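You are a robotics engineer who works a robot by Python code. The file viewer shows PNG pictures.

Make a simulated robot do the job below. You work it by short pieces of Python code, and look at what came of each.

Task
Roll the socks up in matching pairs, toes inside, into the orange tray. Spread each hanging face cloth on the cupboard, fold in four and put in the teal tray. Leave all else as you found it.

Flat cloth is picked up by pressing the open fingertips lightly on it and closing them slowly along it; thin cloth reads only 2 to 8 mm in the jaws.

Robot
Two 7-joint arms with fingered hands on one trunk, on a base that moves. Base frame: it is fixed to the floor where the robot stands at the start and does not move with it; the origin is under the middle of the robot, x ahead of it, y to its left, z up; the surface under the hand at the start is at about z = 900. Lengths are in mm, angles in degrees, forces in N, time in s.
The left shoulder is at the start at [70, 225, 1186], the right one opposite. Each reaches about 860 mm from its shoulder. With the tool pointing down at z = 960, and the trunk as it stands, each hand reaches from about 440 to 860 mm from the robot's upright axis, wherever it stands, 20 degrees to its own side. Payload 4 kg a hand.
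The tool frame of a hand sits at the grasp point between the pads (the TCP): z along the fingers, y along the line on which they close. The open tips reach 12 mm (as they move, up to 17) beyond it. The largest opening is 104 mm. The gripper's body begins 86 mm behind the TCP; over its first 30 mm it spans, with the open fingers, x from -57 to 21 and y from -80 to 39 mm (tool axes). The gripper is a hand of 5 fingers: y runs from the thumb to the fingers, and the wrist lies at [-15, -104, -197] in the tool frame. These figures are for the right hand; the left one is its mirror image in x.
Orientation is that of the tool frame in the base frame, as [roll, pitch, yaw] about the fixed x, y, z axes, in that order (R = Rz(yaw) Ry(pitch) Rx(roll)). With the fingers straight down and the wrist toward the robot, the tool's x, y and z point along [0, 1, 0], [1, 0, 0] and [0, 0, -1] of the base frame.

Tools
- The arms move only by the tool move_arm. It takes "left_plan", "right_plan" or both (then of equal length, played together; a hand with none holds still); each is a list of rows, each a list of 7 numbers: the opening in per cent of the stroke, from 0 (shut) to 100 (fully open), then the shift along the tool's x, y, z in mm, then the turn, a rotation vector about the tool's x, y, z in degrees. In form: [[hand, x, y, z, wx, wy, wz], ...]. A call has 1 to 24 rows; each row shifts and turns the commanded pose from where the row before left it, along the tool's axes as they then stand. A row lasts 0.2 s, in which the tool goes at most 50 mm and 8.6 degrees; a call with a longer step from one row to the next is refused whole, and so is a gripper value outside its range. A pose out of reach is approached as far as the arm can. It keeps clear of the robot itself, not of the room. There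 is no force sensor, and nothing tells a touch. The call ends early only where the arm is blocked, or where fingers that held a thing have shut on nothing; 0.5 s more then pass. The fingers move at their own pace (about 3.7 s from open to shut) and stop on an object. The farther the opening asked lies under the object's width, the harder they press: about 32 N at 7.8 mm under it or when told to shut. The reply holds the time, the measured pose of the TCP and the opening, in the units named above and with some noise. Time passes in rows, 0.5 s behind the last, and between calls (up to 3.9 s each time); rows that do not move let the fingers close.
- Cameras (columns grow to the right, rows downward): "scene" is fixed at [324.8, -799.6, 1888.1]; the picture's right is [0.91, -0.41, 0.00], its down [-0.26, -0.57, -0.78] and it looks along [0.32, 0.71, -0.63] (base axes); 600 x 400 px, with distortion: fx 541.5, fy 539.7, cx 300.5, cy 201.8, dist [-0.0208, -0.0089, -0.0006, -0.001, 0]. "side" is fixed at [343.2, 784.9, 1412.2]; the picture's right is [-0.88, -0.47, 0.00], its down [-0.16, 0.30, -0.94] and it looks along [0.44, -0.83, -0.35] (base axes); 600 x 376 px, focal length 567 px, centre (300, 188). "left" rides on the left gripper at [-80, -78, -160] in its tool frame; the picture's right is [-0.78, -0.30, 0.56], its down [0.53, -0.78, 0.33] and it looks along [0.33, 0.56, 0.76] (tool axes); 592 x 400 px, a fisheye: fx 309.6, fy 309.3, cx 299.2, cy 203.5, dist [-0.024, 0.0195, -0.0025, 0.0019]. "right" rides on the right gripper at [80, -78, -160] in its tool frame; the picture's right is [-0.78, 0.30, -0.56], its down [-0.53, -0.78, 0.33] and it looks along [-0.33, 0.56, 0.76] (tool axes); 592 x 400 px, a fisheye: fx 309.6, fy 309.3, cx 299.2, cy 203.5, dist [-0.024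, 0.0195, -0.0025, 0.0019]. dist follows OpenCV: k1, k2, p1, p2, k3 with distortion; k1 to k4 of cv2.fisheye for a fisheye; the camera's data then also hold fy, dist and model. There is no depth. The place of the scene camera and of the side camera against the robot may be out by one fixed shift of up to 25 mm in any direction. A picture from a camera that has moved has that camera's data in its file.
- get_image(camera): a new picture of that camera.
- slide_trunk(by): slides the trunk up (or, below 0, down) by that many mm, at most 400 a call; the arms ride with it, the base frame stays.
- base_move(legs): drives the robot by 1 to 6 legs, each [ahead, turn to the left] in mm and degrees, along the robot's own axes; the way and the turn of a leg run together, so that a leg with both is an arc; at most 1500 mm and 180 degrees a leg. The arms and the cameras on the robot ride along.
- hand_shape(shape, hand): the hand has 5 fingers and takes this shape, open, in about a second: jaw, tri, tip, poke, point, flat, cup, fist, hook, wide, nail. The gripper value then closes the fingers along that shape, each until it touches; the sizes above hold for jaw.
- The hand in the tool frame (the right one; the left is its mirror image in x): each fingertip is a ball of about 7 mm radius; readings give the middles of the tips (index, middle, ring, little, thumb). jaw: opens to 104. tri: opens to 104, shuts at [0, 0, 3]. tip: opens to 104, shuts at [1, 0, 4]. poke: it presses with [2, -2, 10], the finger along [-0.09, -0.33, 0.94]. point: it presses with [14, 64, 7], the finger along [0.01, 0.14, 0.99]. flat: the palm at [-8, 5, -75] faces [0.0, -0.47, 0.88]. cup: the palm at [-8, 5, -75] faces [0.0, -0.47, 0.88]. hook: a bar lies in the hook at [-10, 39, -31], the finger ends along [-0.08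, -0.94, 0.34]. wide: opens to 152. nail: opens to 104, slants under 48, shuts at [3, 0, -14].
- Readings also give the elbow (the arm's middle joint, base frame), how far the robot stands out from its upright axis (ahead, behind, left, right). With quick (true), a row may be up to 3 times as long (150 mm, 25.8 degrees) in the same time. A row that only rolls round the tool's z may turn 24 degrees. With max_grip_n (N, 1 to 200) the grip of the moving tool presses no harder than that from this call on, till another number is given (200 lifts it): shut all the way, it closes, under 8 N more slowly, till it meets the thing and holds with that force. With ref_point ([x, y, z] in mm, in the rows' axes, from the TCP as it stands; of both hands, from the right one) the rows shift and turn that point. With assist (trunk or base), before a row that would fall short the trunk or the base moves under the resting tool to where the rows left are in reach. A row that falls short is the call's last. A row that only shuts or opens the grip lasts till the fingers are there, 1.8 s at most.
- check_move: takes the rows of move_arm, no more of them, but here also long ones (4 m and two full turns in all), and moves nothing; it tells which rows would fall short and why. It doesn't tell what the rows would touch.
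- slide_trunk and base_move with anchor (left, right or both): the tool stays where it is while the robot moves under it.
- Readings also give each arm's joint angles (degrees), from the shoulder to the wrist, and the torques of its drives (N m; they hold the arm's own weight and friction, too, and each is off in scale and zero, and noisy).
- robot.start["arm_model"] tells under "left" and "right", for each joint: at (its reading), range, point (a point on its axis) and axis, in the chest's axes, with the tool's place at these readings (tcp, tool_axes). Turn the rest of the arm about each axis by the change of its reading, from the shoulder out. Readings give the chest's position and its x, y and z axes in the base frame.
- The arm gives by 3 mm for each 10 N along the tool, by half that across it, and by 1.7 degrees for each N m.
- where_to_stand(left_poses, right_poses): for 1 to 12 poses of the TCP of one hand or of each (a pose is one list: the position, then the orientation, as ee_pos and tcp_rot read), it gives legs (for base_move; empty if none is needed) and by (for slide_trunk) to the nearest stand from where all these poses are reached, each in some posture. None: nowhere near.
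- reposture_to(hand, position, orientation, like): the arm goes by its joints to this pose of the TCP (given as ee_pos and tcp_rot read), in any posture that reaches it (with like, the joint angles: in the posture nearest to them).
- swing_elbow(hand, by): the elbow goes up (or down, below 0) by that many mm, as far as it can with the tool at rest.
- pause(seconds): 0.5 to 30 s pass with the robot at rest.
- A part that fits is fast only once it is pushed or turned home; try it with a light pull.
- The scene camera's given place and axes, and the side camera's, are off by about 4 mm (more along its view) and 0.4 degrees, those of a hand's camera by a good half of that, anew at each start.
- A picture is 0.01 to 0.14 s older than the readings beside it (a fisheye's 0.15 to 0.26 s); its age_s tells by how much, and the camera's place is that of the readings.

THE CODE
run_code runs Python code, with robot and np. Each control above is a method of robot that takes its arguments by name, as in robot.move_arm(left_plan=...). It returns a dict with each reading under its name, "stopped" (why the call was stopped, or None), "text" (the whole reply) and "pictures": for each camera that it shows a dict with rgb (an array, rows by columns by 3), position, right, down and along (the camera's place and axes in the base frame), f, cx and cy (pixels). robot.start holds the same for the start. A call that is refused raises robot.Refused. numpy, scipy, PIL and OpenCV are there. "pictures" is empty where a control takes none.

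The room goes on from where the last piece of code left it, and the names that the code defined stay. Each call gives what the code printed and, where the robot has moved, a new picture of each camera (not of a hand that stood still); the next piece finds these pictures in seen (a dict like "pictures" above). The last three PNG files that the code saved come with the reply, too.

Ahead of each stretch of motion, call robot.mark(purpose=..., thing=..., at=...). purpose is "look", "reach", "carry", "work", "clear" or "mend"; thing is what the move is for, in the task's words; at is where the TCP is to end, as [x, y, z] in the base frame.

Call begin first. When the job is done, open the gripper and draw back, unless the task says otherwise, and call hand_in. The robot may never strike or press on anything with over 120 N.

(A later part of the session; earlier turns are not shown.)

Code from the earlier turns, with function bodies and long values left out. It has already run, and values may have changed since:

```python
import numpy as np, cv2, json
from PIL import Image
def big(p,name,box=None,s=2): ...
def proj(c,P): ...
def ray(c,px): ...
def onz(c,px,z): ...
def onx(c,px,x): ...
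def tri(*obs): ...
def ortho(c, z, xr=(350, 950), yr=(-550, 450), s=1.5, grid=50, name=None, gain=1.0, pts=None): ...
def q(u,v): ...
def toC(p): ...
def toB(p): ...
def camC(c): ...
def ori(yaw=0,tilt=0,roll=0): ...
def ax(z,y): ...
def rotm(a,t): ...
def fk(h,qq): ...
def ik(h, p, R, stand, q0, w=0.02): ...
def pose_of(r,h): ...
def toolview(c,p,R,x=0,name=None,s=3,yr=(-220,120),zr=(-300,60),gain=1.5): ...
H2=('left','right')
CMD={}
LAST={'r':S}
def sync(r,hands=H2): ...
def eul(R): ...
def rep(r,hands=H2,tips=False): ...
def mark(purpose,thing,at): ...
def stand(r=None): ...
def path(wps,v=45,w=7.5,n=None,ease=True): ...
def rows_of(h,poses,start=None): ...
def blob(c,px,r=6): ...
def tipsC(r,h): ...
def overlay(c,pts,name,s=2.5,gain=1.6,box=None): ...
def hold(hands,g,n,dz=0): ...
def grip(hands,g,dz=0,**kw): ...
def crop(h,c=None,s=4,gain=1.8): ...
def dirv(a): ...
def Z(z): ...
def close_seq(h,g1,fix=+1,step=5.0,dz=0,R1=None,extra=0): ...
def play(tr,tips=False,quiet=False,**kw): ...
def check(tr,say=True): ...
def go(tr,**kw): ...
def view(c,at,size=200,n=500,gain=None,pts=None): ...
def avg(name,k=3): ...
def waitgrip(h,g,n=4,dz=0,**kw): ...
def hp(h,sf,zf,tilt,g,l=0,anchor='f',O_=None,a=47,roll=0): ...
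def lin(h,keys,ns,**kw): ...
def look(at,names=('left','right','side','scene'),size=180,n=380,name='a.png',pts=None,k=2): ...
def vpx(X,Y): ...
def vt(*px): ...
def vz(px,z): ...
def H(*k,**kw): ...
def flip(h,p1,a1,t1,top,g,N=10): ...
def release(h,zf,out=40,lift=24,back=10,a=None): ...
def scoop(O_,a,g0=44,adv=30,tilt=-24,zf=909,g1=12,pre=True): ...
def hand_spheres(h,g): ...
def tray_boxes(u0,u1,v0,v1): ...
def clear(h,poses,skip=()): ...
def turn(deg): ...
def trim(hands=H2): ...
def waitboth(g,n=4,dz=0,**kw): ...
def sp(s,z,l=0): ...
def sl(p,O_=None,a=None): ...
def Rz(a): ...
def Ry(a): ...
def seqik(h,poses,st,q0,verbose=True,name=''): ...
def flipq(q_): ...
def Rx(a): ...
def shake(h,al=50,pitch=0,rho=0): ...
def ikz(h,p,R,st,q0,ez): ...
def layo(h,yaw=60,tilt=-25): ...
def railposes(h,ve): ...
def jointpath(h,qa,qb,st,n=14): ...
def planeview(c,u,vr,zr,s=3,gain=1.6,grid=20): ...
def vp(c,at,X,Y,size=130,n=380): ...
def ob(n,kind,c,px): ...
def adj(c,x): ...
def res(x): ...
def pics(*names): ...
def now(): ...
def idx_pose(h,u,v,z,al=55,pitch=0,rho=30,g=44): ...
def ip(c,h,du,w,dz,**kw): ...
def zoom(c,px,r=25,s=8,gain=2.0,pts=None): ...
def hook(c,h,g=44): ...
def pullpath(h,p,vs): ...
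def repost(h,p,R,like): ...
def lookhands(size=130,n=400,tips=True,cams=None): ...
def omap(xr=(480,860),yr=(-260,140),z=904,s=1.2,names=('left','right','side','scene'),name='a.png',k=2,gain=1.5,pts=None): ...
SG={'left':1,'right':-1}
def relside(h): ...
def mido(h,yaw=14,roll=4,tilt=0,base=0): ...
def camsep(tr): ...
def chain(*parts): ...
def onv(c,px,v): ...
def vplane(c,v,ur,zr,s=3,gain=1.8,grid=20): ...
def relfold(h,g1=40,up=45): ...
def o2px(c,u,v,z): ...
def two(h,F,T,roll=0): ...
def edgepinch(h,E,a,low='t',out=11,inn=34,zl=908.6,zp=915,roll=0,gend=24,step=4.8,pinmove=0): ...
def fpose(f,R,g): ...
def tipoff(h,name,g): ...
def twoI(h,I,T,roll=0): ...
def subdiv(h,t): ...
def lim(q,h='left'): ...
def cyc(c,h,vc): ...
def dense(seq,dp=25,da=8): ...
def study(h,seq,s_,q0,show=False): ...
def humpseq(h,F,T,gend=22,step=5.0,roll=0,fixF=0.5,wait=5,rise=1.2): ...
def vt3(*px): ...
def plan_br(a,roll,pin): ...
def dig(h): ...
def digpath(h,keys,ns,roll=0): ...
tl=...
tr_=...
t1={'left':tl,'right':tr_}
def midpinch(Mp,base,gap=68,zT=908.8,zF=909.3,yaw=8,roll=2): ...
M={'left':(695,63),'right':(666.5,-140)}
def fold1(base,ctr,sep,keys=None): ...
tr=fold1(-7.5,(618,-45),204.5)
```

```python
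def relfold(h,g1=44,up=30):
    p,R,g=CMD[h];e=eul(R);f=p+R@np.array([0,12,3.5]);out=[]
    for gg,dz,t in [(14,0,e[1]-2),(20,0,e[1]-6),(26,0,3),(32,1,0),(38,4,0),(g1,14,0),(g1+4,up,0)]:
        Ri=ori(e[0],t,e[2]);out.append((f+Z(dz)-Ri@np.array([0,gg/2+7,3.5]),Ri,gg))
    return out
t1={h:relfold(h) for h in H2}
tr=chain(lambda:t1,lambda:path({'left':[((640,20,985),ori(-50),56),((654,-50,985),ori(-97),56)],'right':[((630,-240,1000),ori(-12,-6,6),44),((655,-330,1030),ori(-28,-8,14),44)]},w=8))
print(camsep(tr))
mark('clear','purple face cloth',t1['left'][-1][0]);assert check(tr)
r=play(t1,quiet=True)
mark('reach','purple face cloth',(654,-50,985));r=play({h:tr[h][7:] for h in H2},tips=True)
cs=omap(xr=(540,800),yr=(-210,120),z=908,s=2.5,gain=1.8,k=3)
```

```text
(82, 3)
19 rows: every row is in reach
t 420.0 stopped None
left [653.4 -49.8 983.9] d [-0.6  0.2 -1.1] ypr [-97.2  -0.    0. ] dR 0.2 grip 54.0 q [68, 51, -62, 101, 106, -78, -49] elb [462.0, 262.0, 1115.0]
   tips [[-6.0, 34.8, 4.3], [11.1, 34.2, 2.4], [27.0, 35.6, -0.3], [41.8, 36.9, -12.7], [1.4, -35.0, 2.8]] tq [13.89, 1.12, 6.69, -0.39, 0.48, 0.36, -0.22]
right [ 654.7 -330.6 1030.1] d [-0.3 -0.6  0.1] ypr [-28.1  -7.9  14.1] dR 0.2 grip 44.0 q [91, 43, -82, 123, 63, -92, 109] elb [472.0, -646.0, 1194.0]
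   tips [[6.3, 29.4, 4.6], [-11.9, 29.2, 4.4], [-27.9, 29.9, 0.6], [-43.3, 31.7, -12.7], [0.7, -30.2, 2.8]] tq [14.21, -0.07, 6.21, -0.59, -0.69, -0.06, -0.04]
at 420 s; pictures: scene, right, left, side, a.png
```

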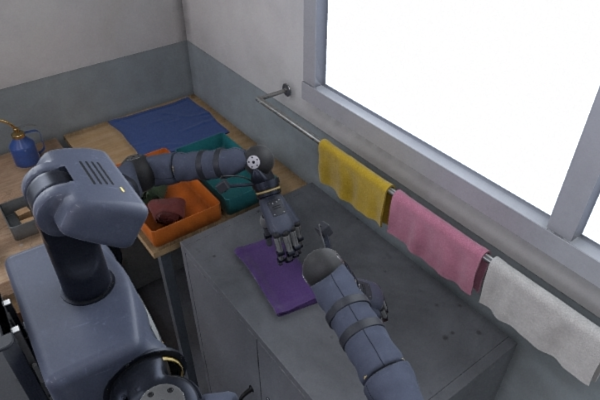

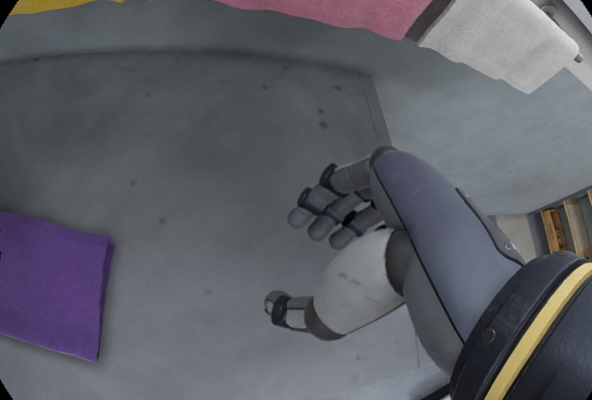

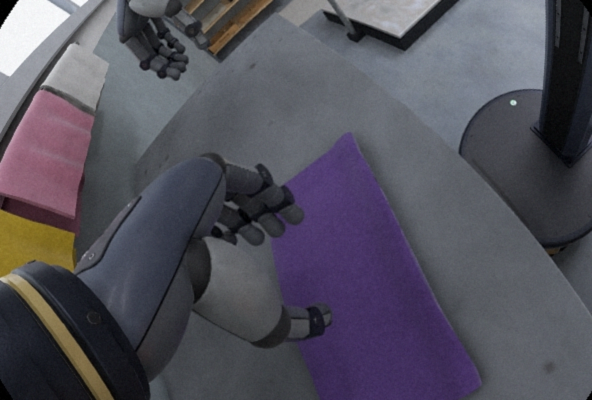

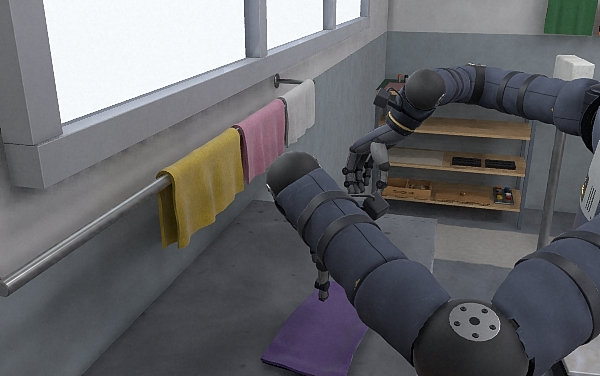

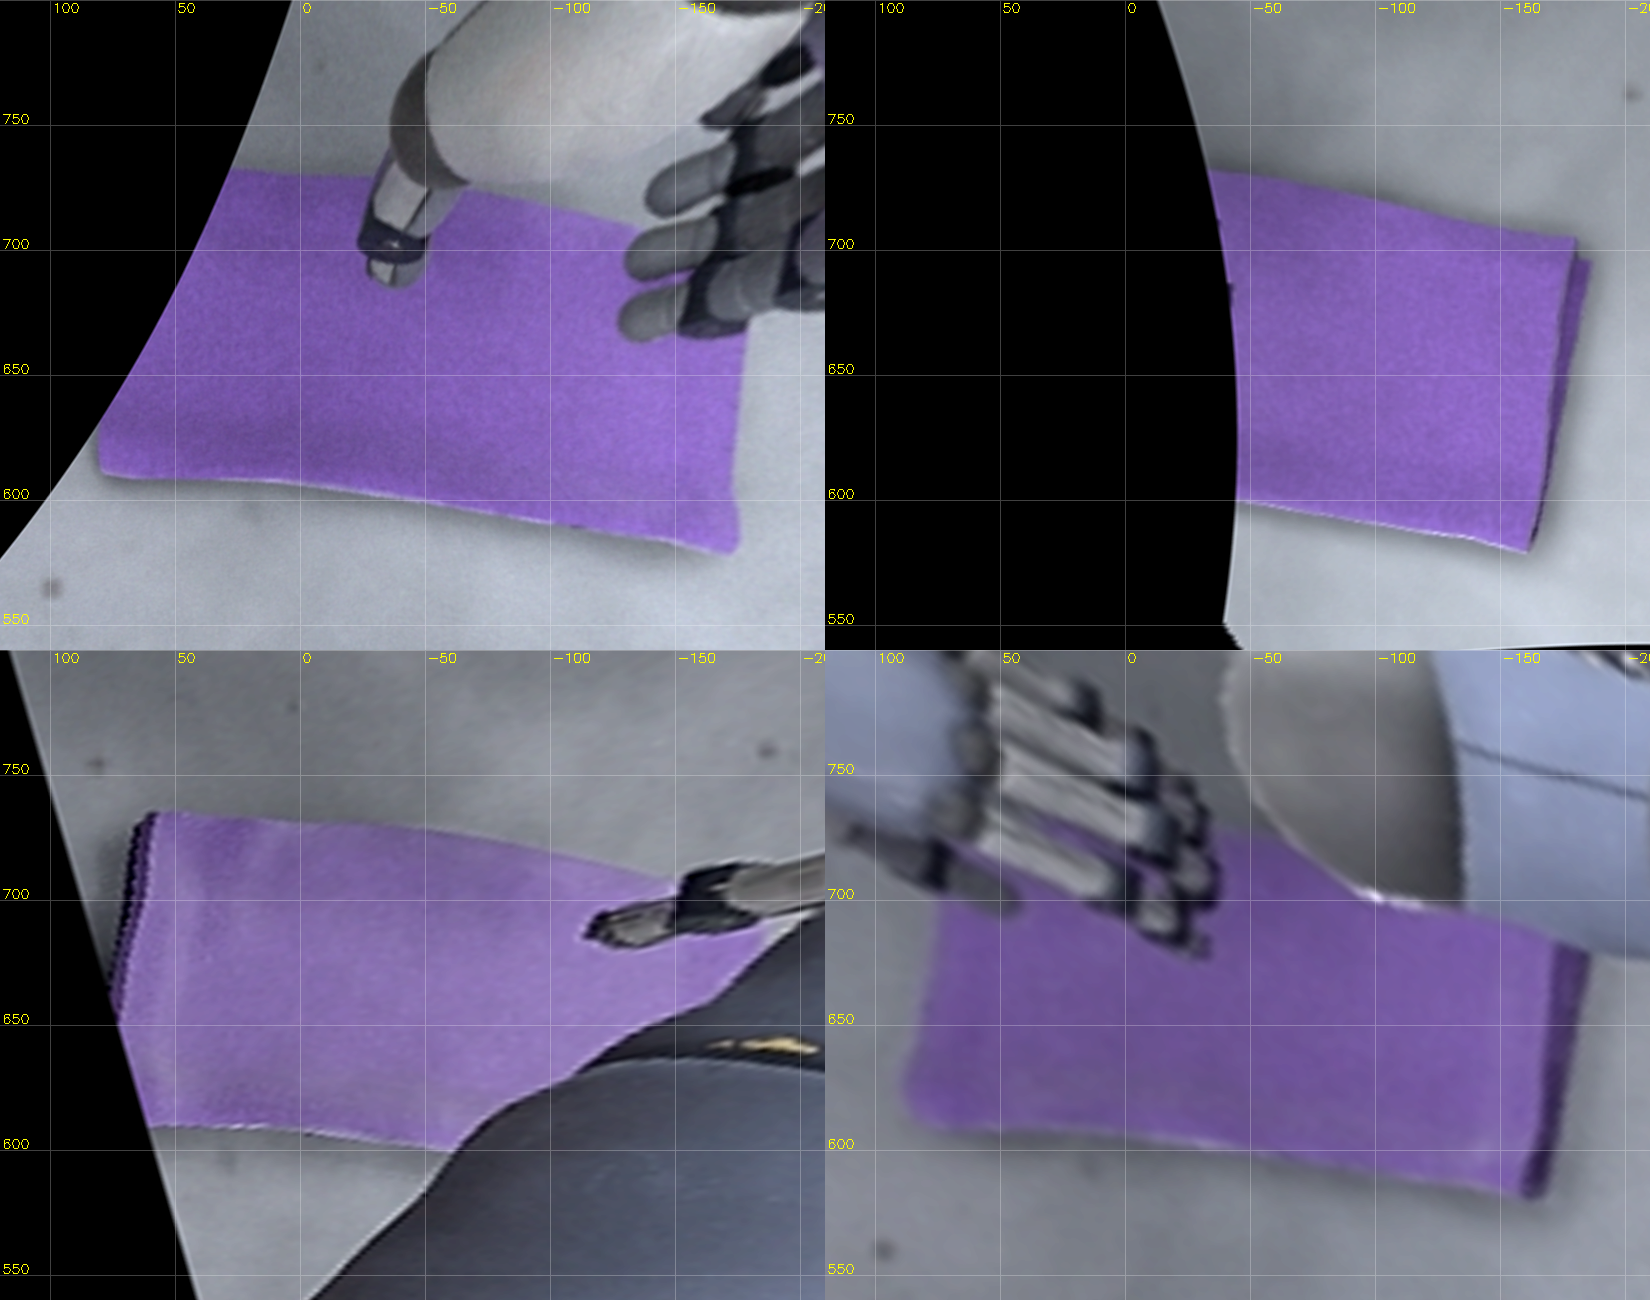

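```python
trim(('left',))
def pinch2(C,a=-97.4,gap=72,zT=912.6,zF=913.1):
    m=np.array([C[0],C[1],0.]);d=dirv(a)
    a0,cl_=humpseq('left',m+d*gap/2+Z(zF),m-d*gap/2+Z(zT),gend=28,wait=6,rise=1.5)
    t1=path({'left':[(a0[0]+Z(14),a0[1],a0[2]),a0]},v=[24,6])['left']
    return {'left':t1+cl_}
def carry2(v0,u0=782,yaw=86,z0=1062,t0=8):
    p,R,g=CMD['left']
    return path({'left':[(p+Z(1),R,2),(p+Z(8),R,2),(p+np.array([0,8,110]),ori(-88),2),((690,120,1068),ori(-35),2),((740,320,1070),ori(25,4),2),((u0,v0-30,z0),ori(yaw-10,t0),2),((u0,v0,z0-20),ori(yaw,t0),2)]},v=[.7,5,20,34,34,34,16],w=8)
def lay2(v0,zf,u0=782,yaw=86,L=107,t0=8):
    d=-dirv(yaw);o=np.array([u0,v0,0.]);zc=zf+L
    keys=[(0,zc+8,t0),(4,zc+1,t0),(24,zc-7,t0),(52,zc-22,t0+2),(82,zc-50,t0+5),(102,zf+38,t0+7),(110,zf+30,t0+8)]
    return path({'left':[(o+s*d+Z(z),ori(yaw,t),2) for s,z,t in keys]},v=[14,7,12,15,15,13,8])
tr=chain(lambda:pinch2((658,-56)),lambda:carry2(548),lambda:lay2(548,883))
print(len(tr['left']),clear('left',tr['left']))
check(tr)
o_=seqik('left',[(a[0],a[1]) for a in tr['left']],stand(),np.array(LAST['r']['left_joint angles']),verbose=False)
print([(round(a[1]),int(a[0][3]),int(lim(a[0]))) for a in o_[-22:]])
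```

```text
74 {'teal': (28.7, 73, 16), 'table': (17.1, 73, 20), 'cup': (3.4, 14, 20), 'rail': (22.0, 66, 38)}
74 rows: left hand would fall short: row 19, 20 (row 19: the arm is stretched; short by 8.0 mm and 2.0 degrees; another posture of the arm reaches the last pose; with assist the robot looks for a place from which the rows are in reach)
[(0, 55, 34), (0, 46, 35), (0, 36, 34), (0, 25, 23), (2, 8, 6), (5, 11, 9), (5, 10, 8), (4, 8, 6), (4, 8, 6), (4, 7, 5), (2, 8, 6), (0, 18, 16), (0, 28, 26), (0, 36, 34), (0, 42, 33), (0, 46, 31), (0, 49, 30), (0, 52, 30), (0, 54, 29), (0, 56, 28), (0, 57, 28), (0, 58, 28)]
at 420 s; pictures: scene, side
```

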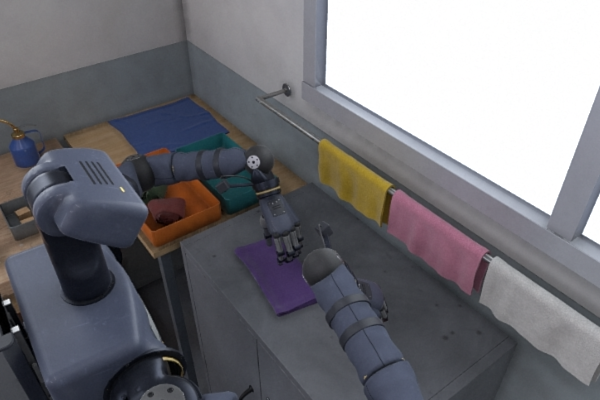

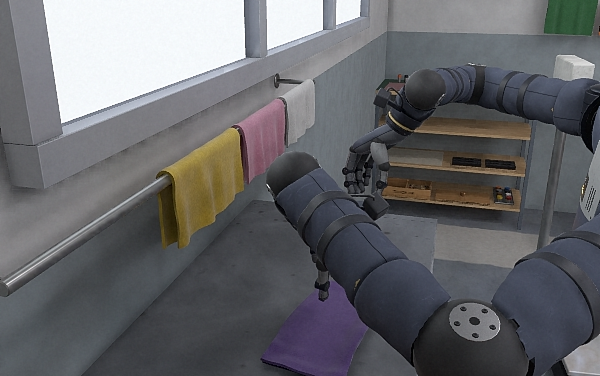

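```python
def pinch2(C,a=-97.4,gap=72,zT=912.6,zF=913.1):
    m=np.array([C[0],C[1],0.]);d=dirv(a)
    a0,cl_=humpseq('left',m+d*gap/2+Z(zF),m-d*gap/2+Z(zT),gend=28,wait=6,rise=1.5,roll=-2)
    t1=path({'left':[(a0[0]+Z(14),a0[1],a0[2]),a0]},v=[24,6])['left']
    return {'left':t1+cl_}
def lift2():
    p,R,g=CMD['left'];e=eul(R)
    return path({'left':[(p+Z(1),R,2),(p+Z(8),R,2),(p+np.array([0,8,125]),ori(e[0]+6,2,-2),2)]},v=[.7,5,20],w=8)
def carry2(v0,u0=775,yaw=86,z0=1062,t0=14,ro=-5):
    return path({'left':[((690,120,1068),ori(-35,2,-2),2),((735,320,1070),ori(25,6,-3),2),((u0,v0-30,z0),ori(yaw-10,t0,ro),2),((u0,v0-4,z0-16),ori(yaw,t0,ro),2)]},v=[34,34,34,16],w=8)
def lay2(v0,zf,u0=775,yaw=86,L=107,t0=14,ro=-5):
    d=-dirv(yaw);o=np.array([u0,v0,0.]);zc=zf+L
    keys=[(0,zc+8,t0),(4,zc+1,t0),(24,zc-7,t0),(52,zc-22,t0),(82,zc-50,t0),(102,zf+38,t0+1),(110,zf+30,t0+2)]
    return path({'left':[(o+s*d+Z(z),ori(yaw,t,ro*(1-s/200)),2) for s,z,t in keys]},v=[14,7,12,15,15,13,8])
tr=chain(lambda:pinch2((659,-56)),lift2,lambda:carry2(550),lambda:lay2(550,883))
print(len(tr['left']),clear('left',tr['left']))
assert check(tr)
tr=pinch2((659,-56))
mark('work','purple face cloth',tr['left'][-1][0])
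r=go(tr,tips=True,max_grip_n=8)
cs=omap(xr=(540,800),yr=(-210,120),z=908,s=2.5,gain=1.8,k=3)
```

```text
72 {'teal': (20.7, 71, 16), 'table': (17.1, 71, 20), 'cup': (3.4, 14, 20), 'rail': (27.2, 64, 38)}
72 rows: every row is in reach
t 424.5 stopped None
left [658.7 -55.7 917.4] d [-0.4  0.4 -0. ] ypr [-97.7   3.8  -1.9] dR 0.4 grip 18.1 q [62, 50, -64, 96, 107, -73, -58] elb [457.0, 257.0, 1087.0]
   tips [[-5.7, 12.6, 2.9], [11.6, 15.2, 3.2], [27.0, 10.7, 0.2], [42.1, 13.2, -11.9], [-1.7, -9.0, 1.4]] tq [13.42, 1.82, 5.97, 0.46, 0.44, 0.3, -0.3]
at 425 s; pictures: scene, left, side, a.png
```

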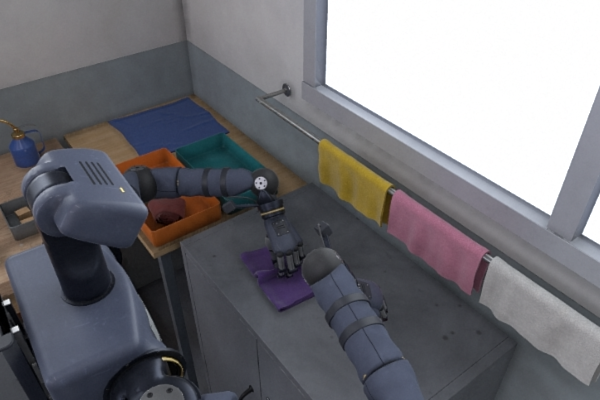

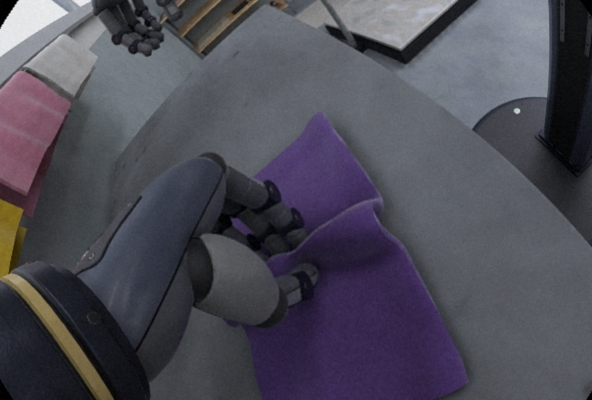

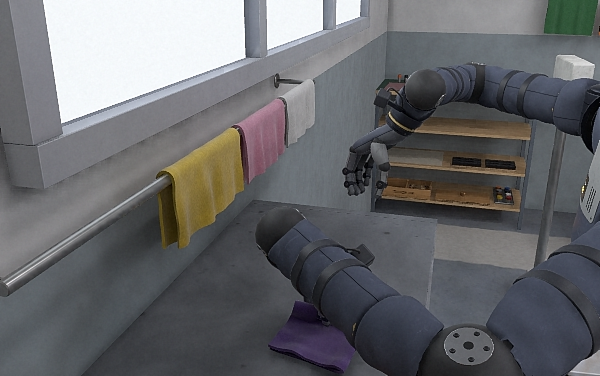

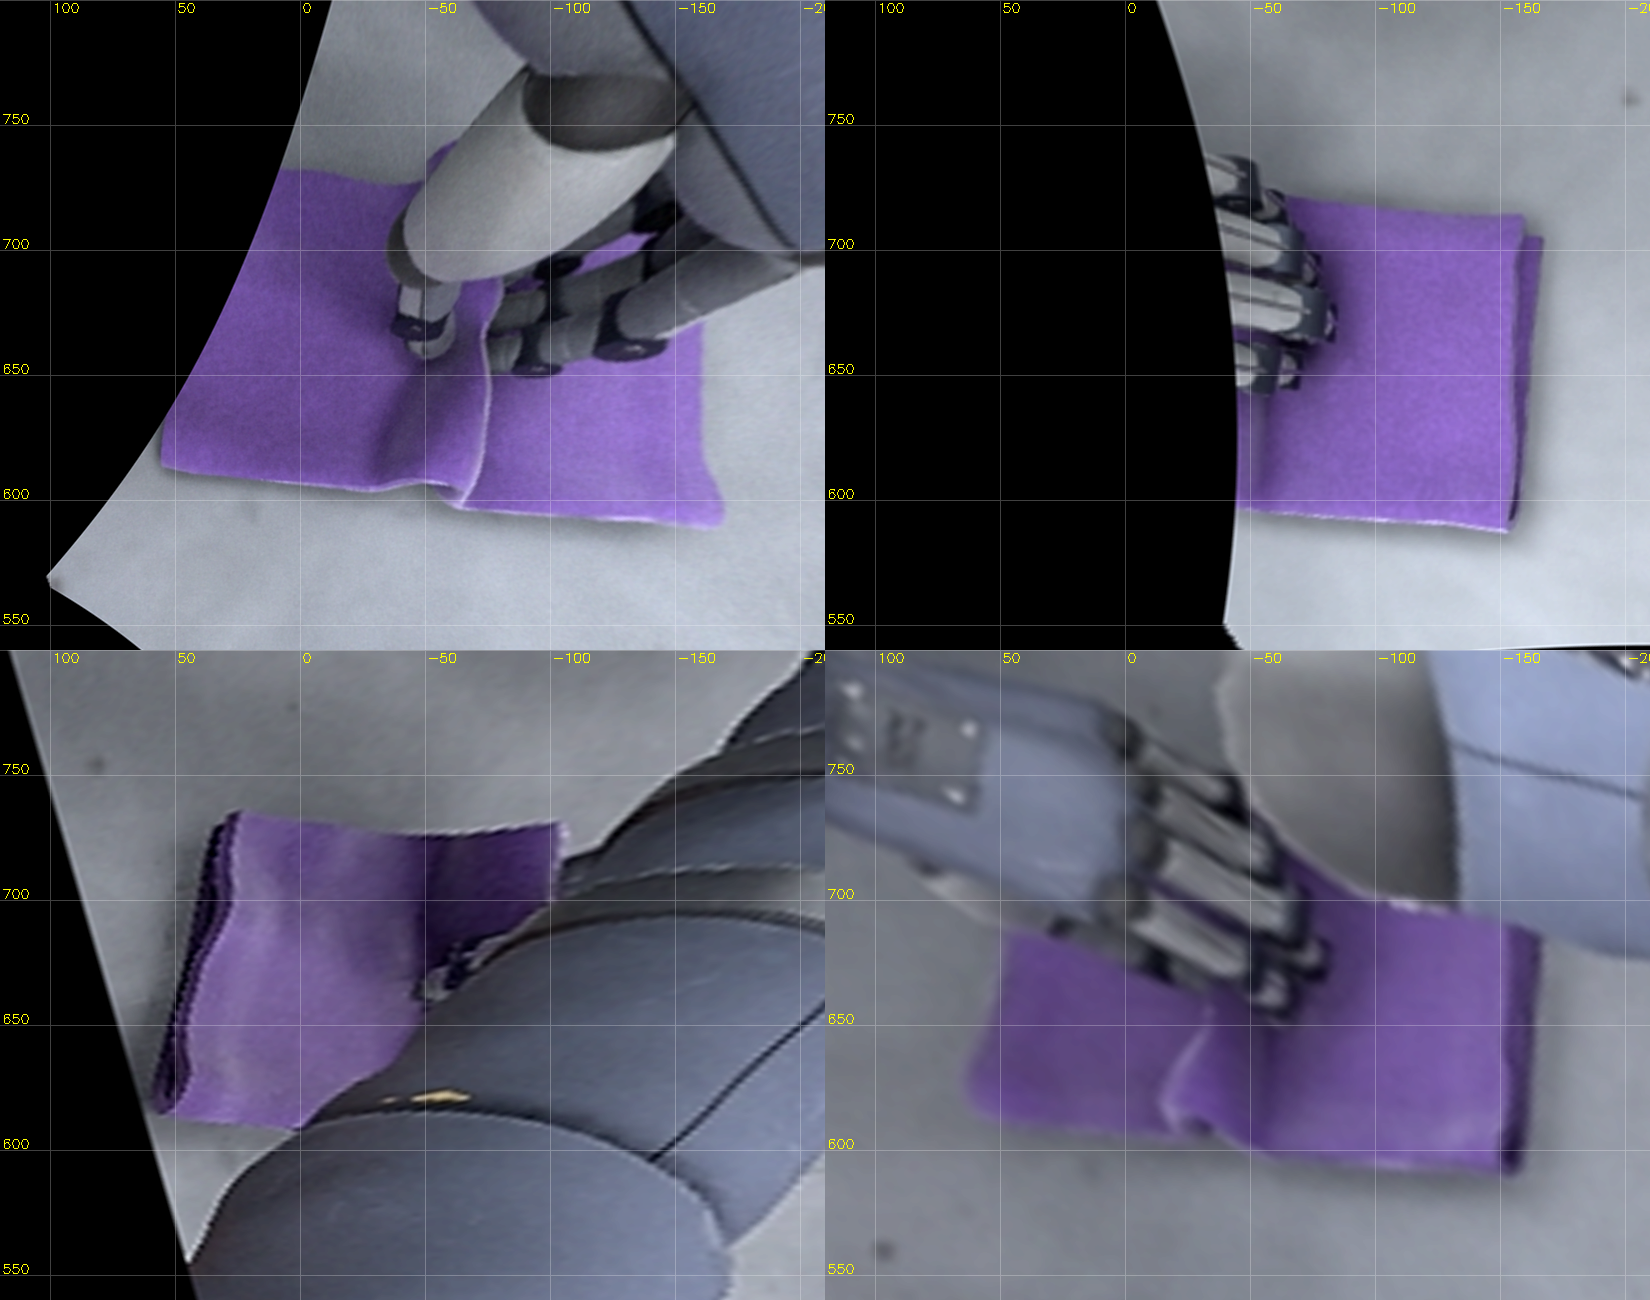

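```python
tr=lift2();mark('work','purple face cloth',tr['left'][-1][0])
r=go(tr,tips=True)
cs,row=look((660,-48,990),('left','right','side','scene'),size=220,n=480)
```

```text
t 426.9 stopped None
left [ 658.1  -48.1 1042.4] d [-1. -0. -0.] ypr [-91.7   1.6  -2.2] dR 0.6 grip 15.9 q [75, 52, -61, 100, 111, -81, -42] elb [468.0, 263.0, 1140.0]
   tips [[-5.8, 12.2, 2.6], [10.9, 14.3, 3.1], [26.8, 10.2, 1.4], [43.1, 12.4, -12.1], [-0.1, -8.8, 0.6]] tq [13.85, 0.15, 6.42, -0.42, 0.56, 0.43, -0.2]
at 428 s; pictures: scene, left, side, a.png
```

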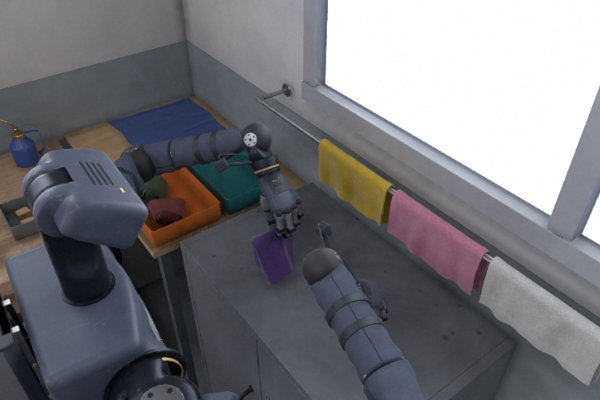

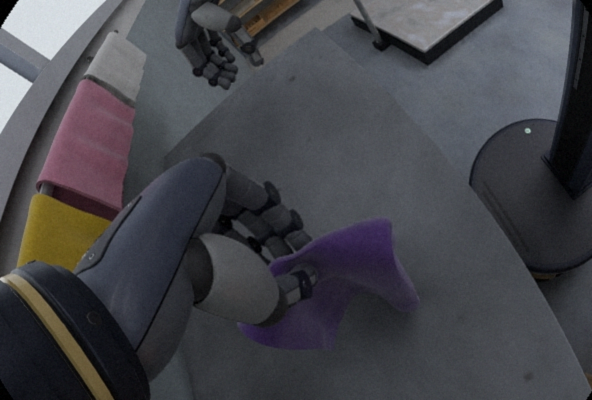

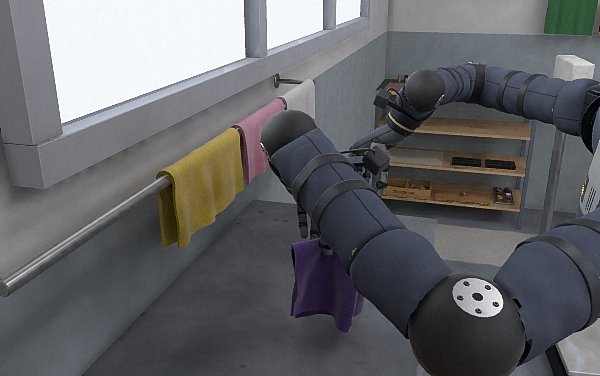

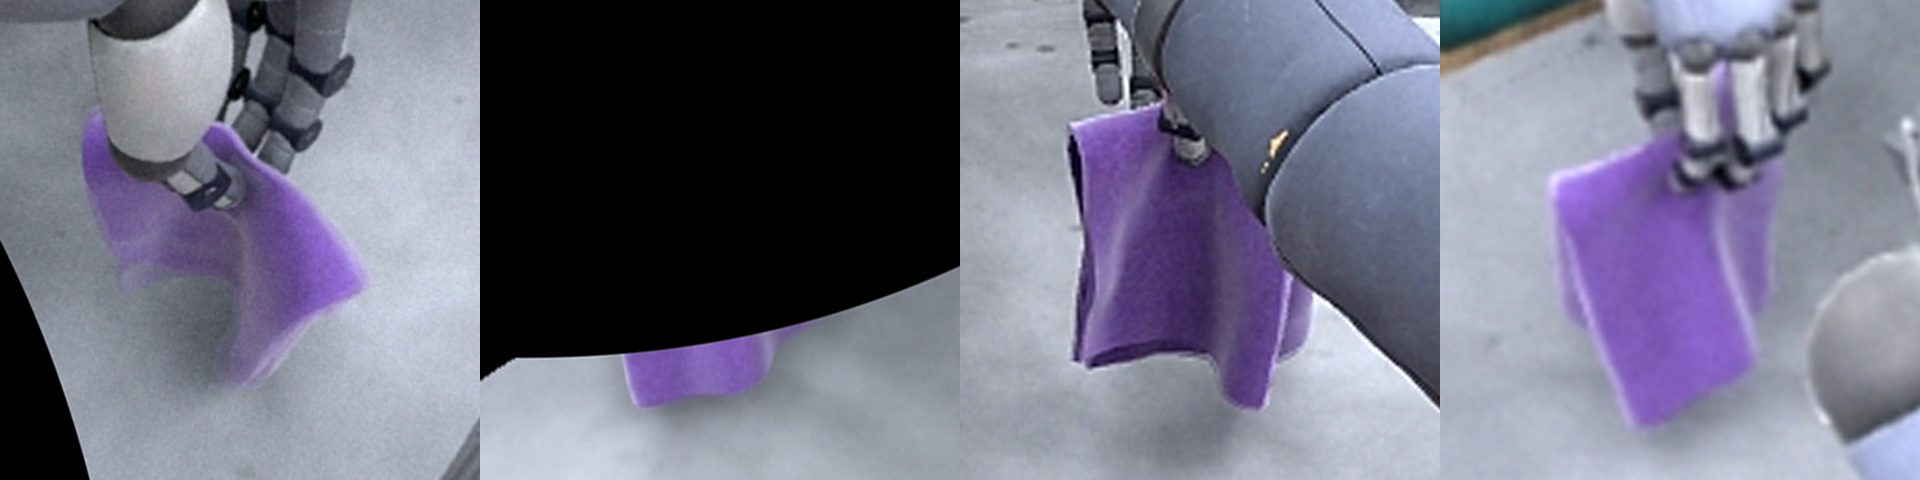

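```python
tr=carry2(550);mark('carry','purple face cloth',(768,440,913))
print(clear('left',tr['left']))
r=go(tr,tips=True)
cs,row=look((775,530,960),('left','scene'),size=330,n=700)
Image.fromarray(np.hstack([ortho(cs[m],z,(660,900),(220,620),2,50,None,1.8) for m,z in (('scene',935),('scene',884))])).save('b.png')
```

```text
{}
t 434.7 stopped None
left [ 776.6  545.  1048. ] d [ 1.6 -1.   2. ] ypr [85.6 14.3 -4.8] dR 0.5 grip 12.6 q [83, 57, -65, 39, 27, -75, 71] elb [447.0, 284.0, 1171.0]
   tips [[-5.0, 10.6, 2.3], [10.9, 12.9, 2.6], [27.1, 9.0, 0.9], [42.2, 11.0, -12.7], [2.5, -8.3, 1.1]] tq [13.89, 2.26, 3.33, 1.14, -0.97, 0.23, -0.13]
at 435 s; pictures: scene, left, side, a.png, b.png
```

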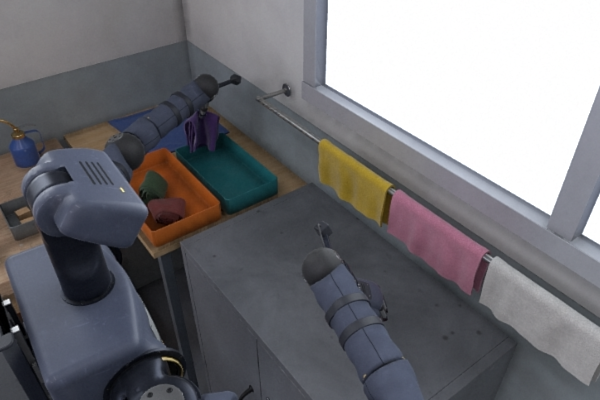

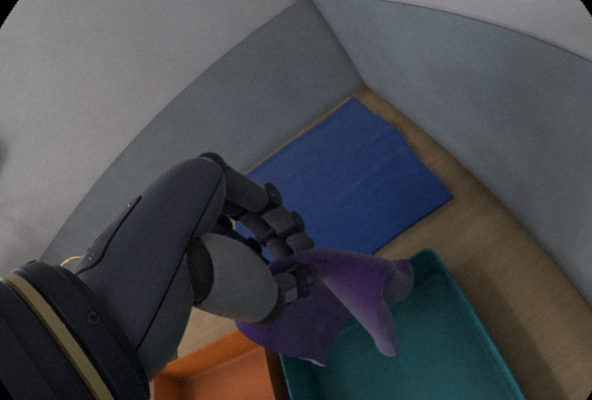

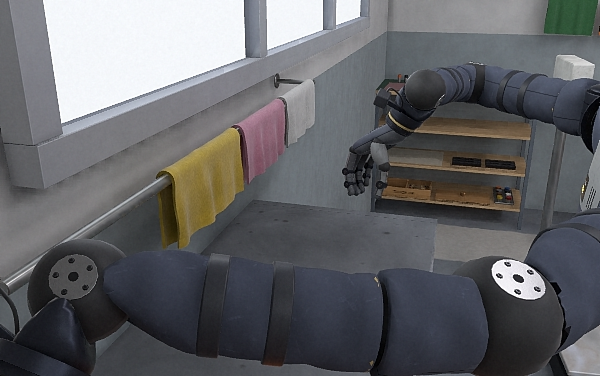

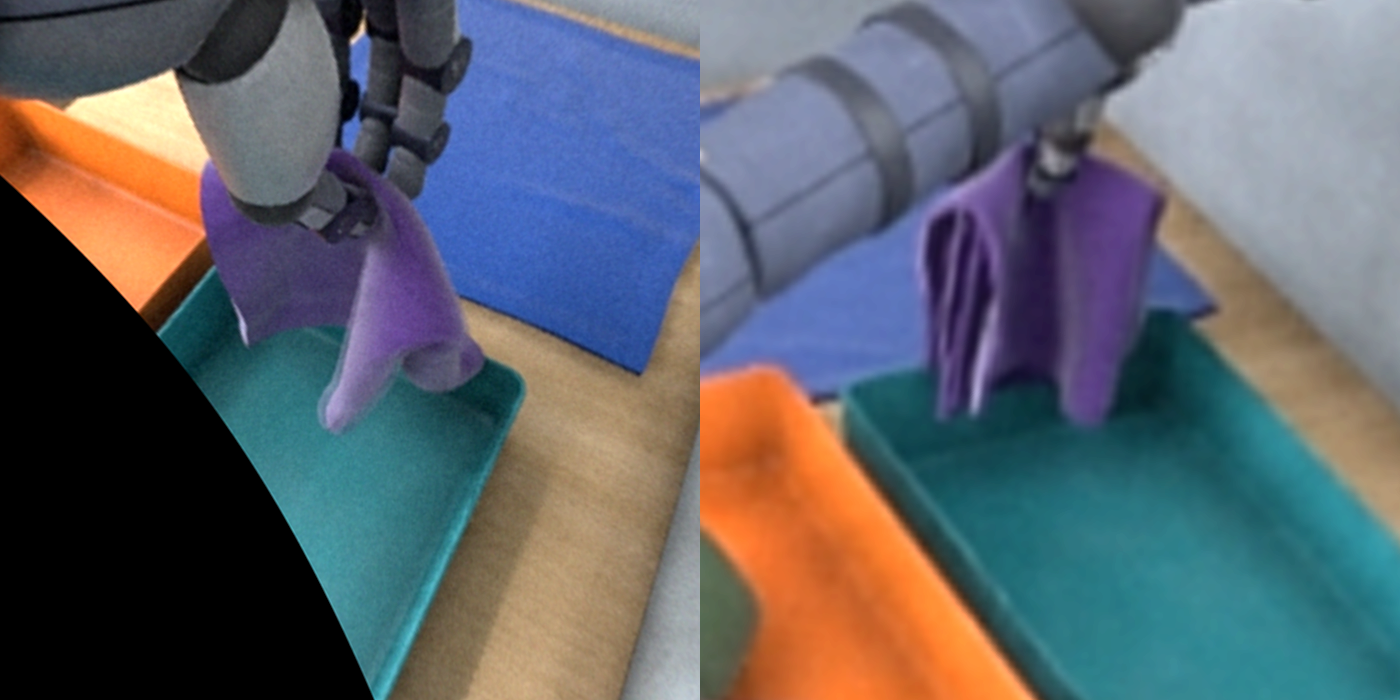

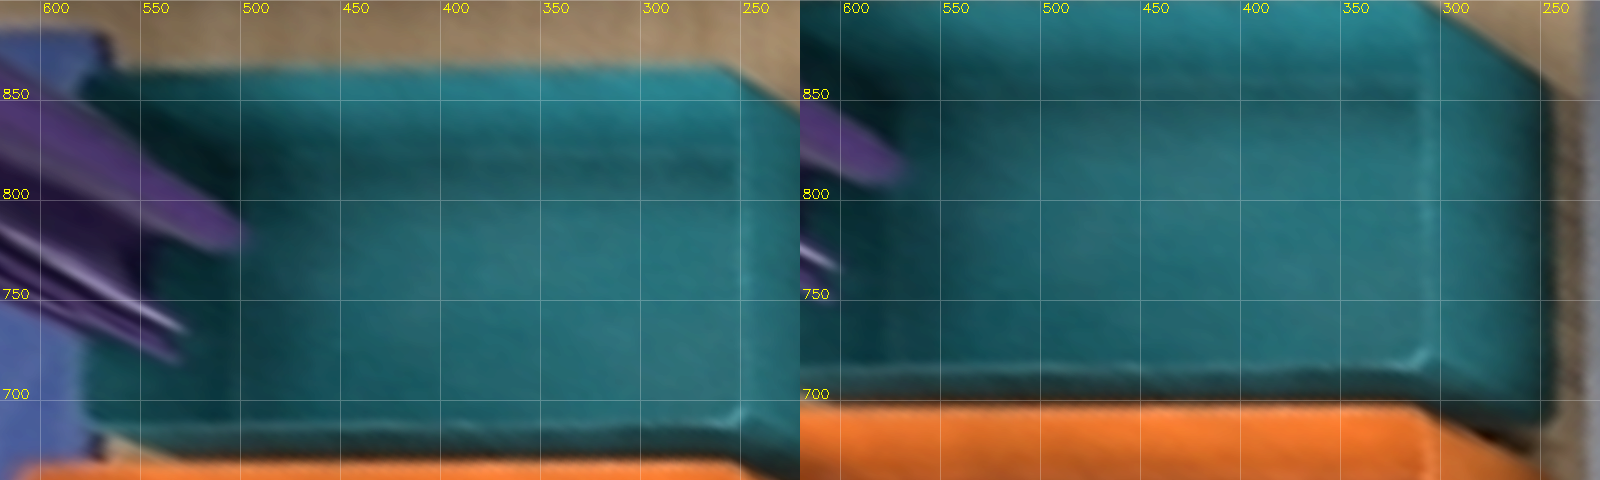

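```python
print('A',vt3((335,430),(1088,424)))
print('B',vt3((247,346),(976,416)))
print('mid',vt3((320,326),(1035,378)))
print('ridge end far',vt3((482,358),(1168,200)))
print('ridge end near',vt3((205,165),(925,215)))
for px in [(445,390),(410,375)]:
    for z in (935,950): print(px,z,onz(*vpx(*px),z).round())
for px in [(524,380),(510,365),(370,700),(160,335)]: print(px,onz(*vpx(*px),935).round())
for px in [(490,420),(350,650),(300,335)]: print(px,onz(*vpx(*px),884).round())
```

```text
A (array([782.6, 501.1, 932.7]), [1.1, 1.1])
B (array([727.2, 511. , 947.6]), [1.4, 1.4])
mid (array([760.1, 530.2, 953.7]), [8.1, 8.1])
ridge end far (array([ 830.7,  515.9, 1034.2]), [2.1, 2.1])
ridge end near (array([ 713.8,  531.3, 1045.6]), [1.0, 1.0])
(445, 390) 935 [821. 545. 935.]
(445, 390) 950 [822. 538. 950.]
(410, 375) 935 [802. 544. 935.]
(410, 375) 950 [804. 537. 950.]
(524, 380) [854. 570. 935.]
(510, 365) [844. 575. 935.]
(370, 700) [627. 820. 935.]
(160, 335) [677. 499. 935.]
(490, 420) [850. 565. 884.]
(350, 650) [837. 421. 884.]
(300, 335) [722. 558. 884.]
at 435 s; pictures: none, as the robot has not moved
```

```python
trim(('left',))
def layplus(v0,zf,u0=765,yaw=84,L=108,ro=-7,send=104):
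    d=dirv(yaw);o=np.array([u0,v0,0.]);zc=zf+L
    keys=[(0,zc+12,0),(3,zc+1,-2),(22,zc-7,-5),(50,zc-23,-9),(78,zc-49,-14),(send-8,zf+36,-18),(send,zf+27,-20)]
    return [(o+s*d+Z(z),ori(yaw,t,ro*(1-s/180)),2) for s,z,t in keys]
wp=[((770,430,1035),ori(84,8,-7),2),((765,330,1012),ori(84,2,-7),2)]+layplus(298,883,762)
tr=path({'left':wp},v=[30,26,12,7,12,15,15,13,8])
print(clear('left',tr['left']))
print(np.array([a[0]+a[1]@np.array([-80,-78,-160]) for a in tr['left']]).round()[::3])
mark('carry','purple face cloth',wp[-1][0])
r=go(tr,tips=True)
def traylook(size=260,at=(775,360,905),names=('left','scene')):
    cs,row=look(at,names,size=size,n=700,name=None,k=3)
    Image.fromarray(row).save('a.png')
    Image.fromarray(np.hstack([ortho(cs[m],900,(670,890),(230,600),2.2,50,None,2.2) for m in names])).save('b.png');return cs
cs=traylook()
```

```text
{'teal': (25.2, 22, 17), 'table': (12.5, 23, 5), 'rail': (8.4, 17, 38)}
[[ 831.  409. 1191.]
 [ 820.  333. 1192.]
 [ 817.  265. 1183.]
 [ 814.  221. 1175.]
 [ 815.  223. 1163.]
 [ 824.  273. 1151.]
 [ 833.  324. 1127.]
 [ 840.  364. 1099.]]
t 440.6 stopped None
left [772.4 402.3 909.4] d [-0.4  0.9 -0.6] ypr [ 83.8 -19.9  -3.1] dR 0.3 grip 12.6 q [69, 55, -56, 42, 55, -84, 71] elb [448.0, 277.0, 1126.0]
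   tips [[-5.0, 10.6, 2.3], [10.3, 12.3, 2.6], [27.1, 9.0, 0.9], [42.2, 11.0, -12.7], [1.2, -8.3, 0.7]] tq [13.43, 4.15, 3.78, 0.97, -0.49, 0.14, -0.18]
at 441 s; pictures: scene, left, side, a.png, b.png
```

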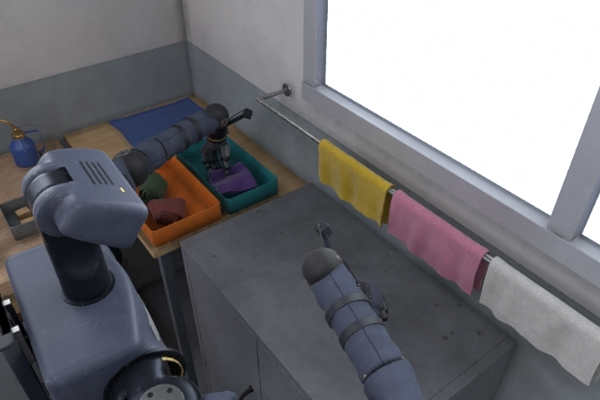

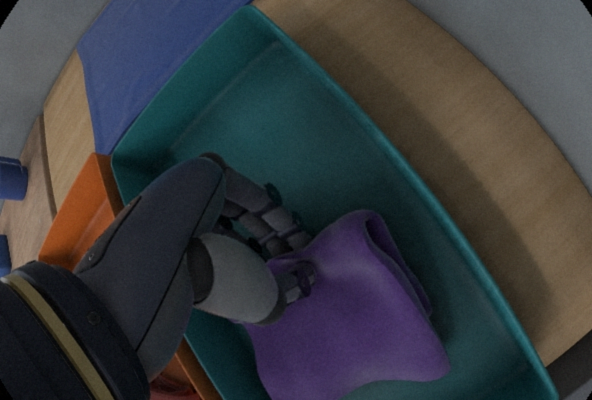

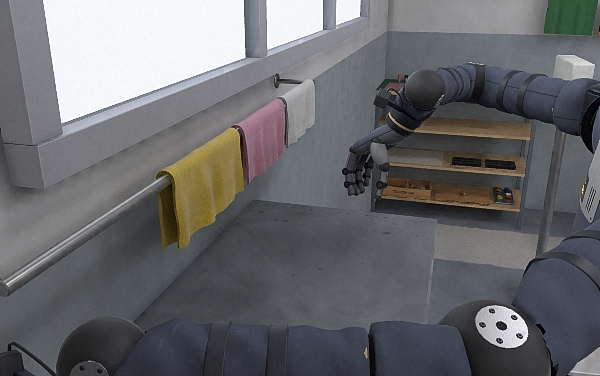

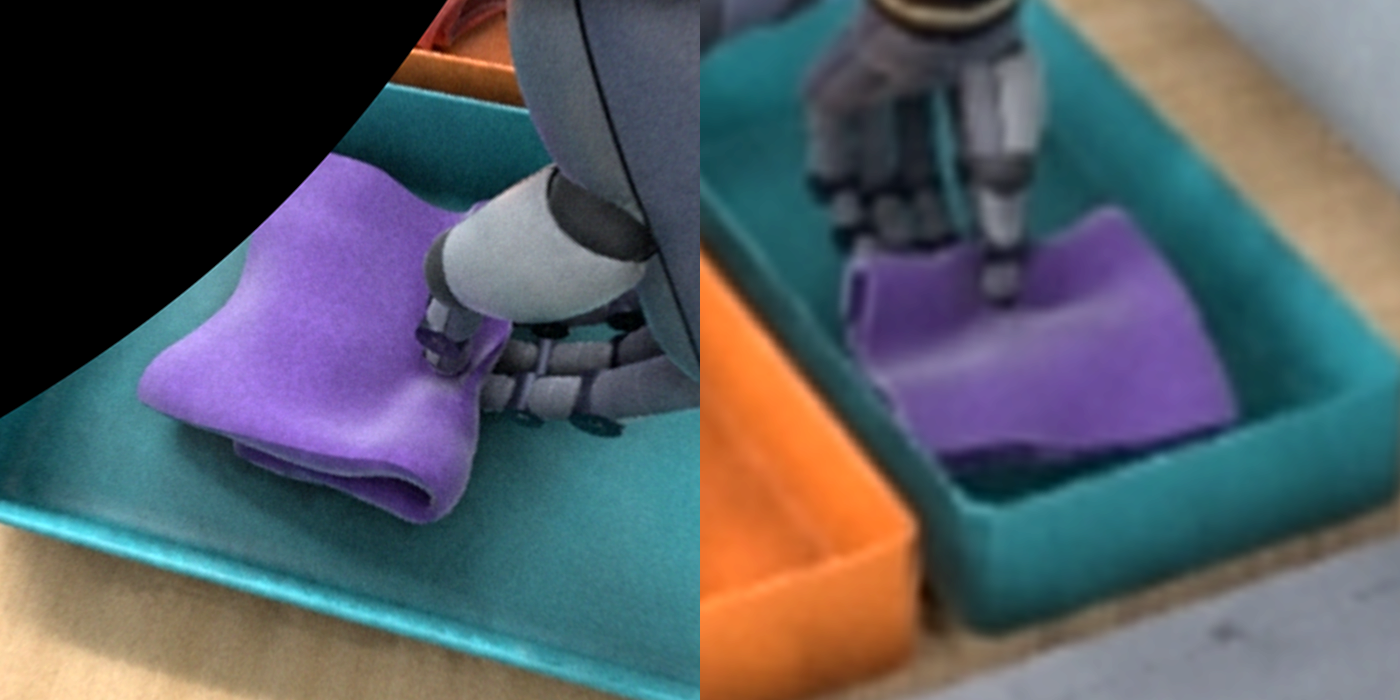

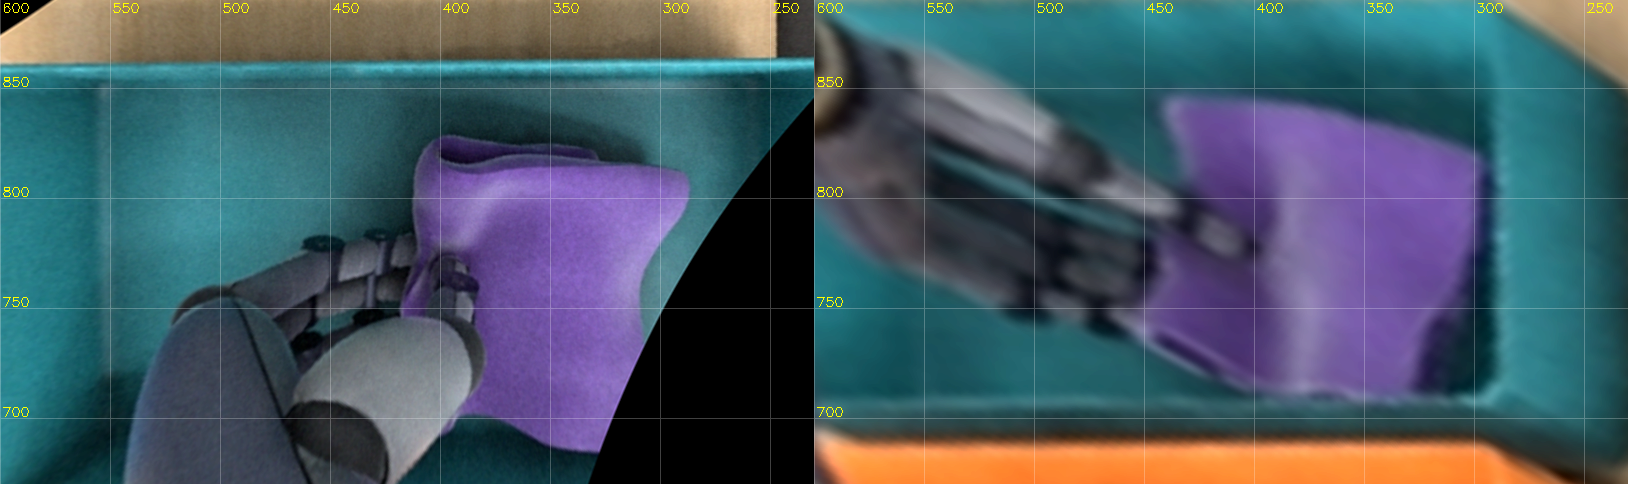

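```python
cl=avg('left',8);csn=avg('scene',8)
Image.fromarray(np.hstack([view(cl,(805,345,895),150,900,gain=3),view(csn,(765,350,900),200,900,gain=2.6)])).save('a.png')
```

```text
at 441 s; pictures: a.png
```

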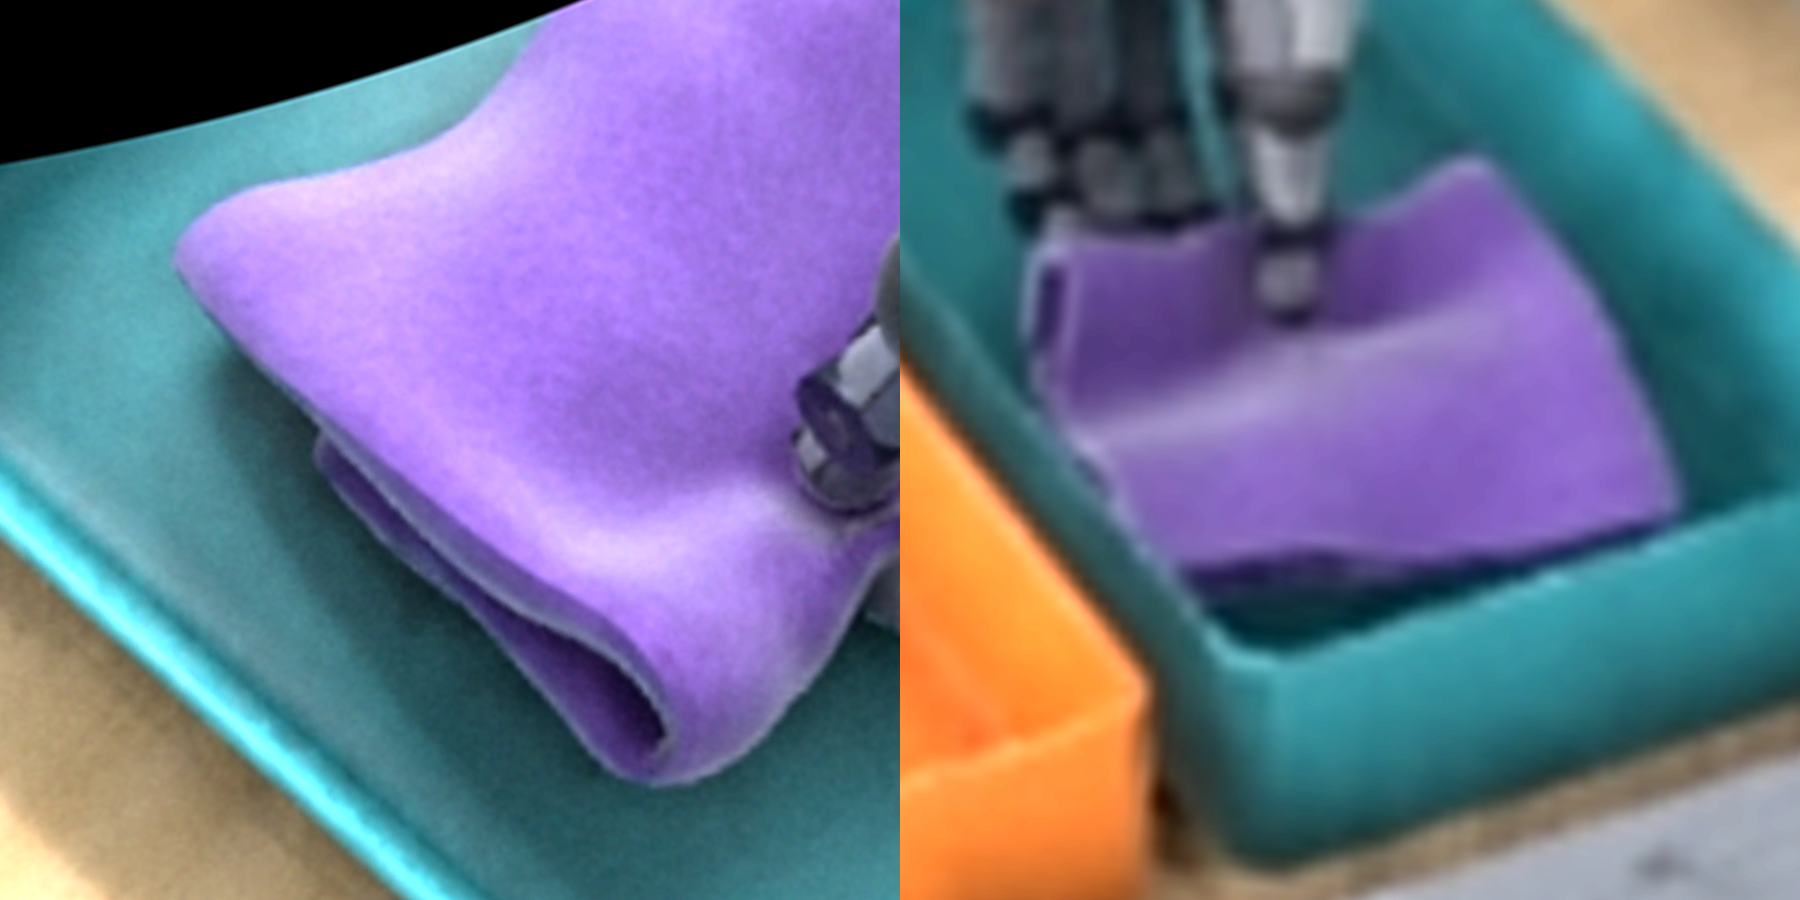

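```python
trim(('left',))
mark('mend','purple face cloth',(775,548,1015))
tr=path({'left':[((770,425,945),ori(84,-10,-5),2),((772,475,1000),ori(85,8,-6),2),((776,546,1018),ori(86,28,-6),2)]},v=[14,18,18],w=6)
print(clear('left',tr['left']))
r=go(tr,tips=True)
cs,row=look((775,540,950),('left','scene'),size=260,n=700,k=3)
```

```text
{'teal': (24.7, 0, 17), 'table': (17.7, 0, 5), 'rail': (13.5, 4, 38)}
t 443.6 stopped None
left [ 775.8  545.7 1018.1] d [-0.2 -0.3  0.1] ypr [85.6 28.2 -6. ] dR 0.4 grip 12.6 q [74, 62, -70, 52, 16, -74, 88] elb [423.0, 300.0, 1145.0]
   tips [[-5.0, 10.6, 2.3], [10.6, 12.6, 2.9], [27.1, 9.0, 0.9], [42.2, 11.0, -12.7], [0.9, -7.4, 1.3]] tq [13.17, 4.41, 4.74, 0.11, -1.21, -0.01, -0.16]
at 444 s; pictures: scene, left, side, a.png
```

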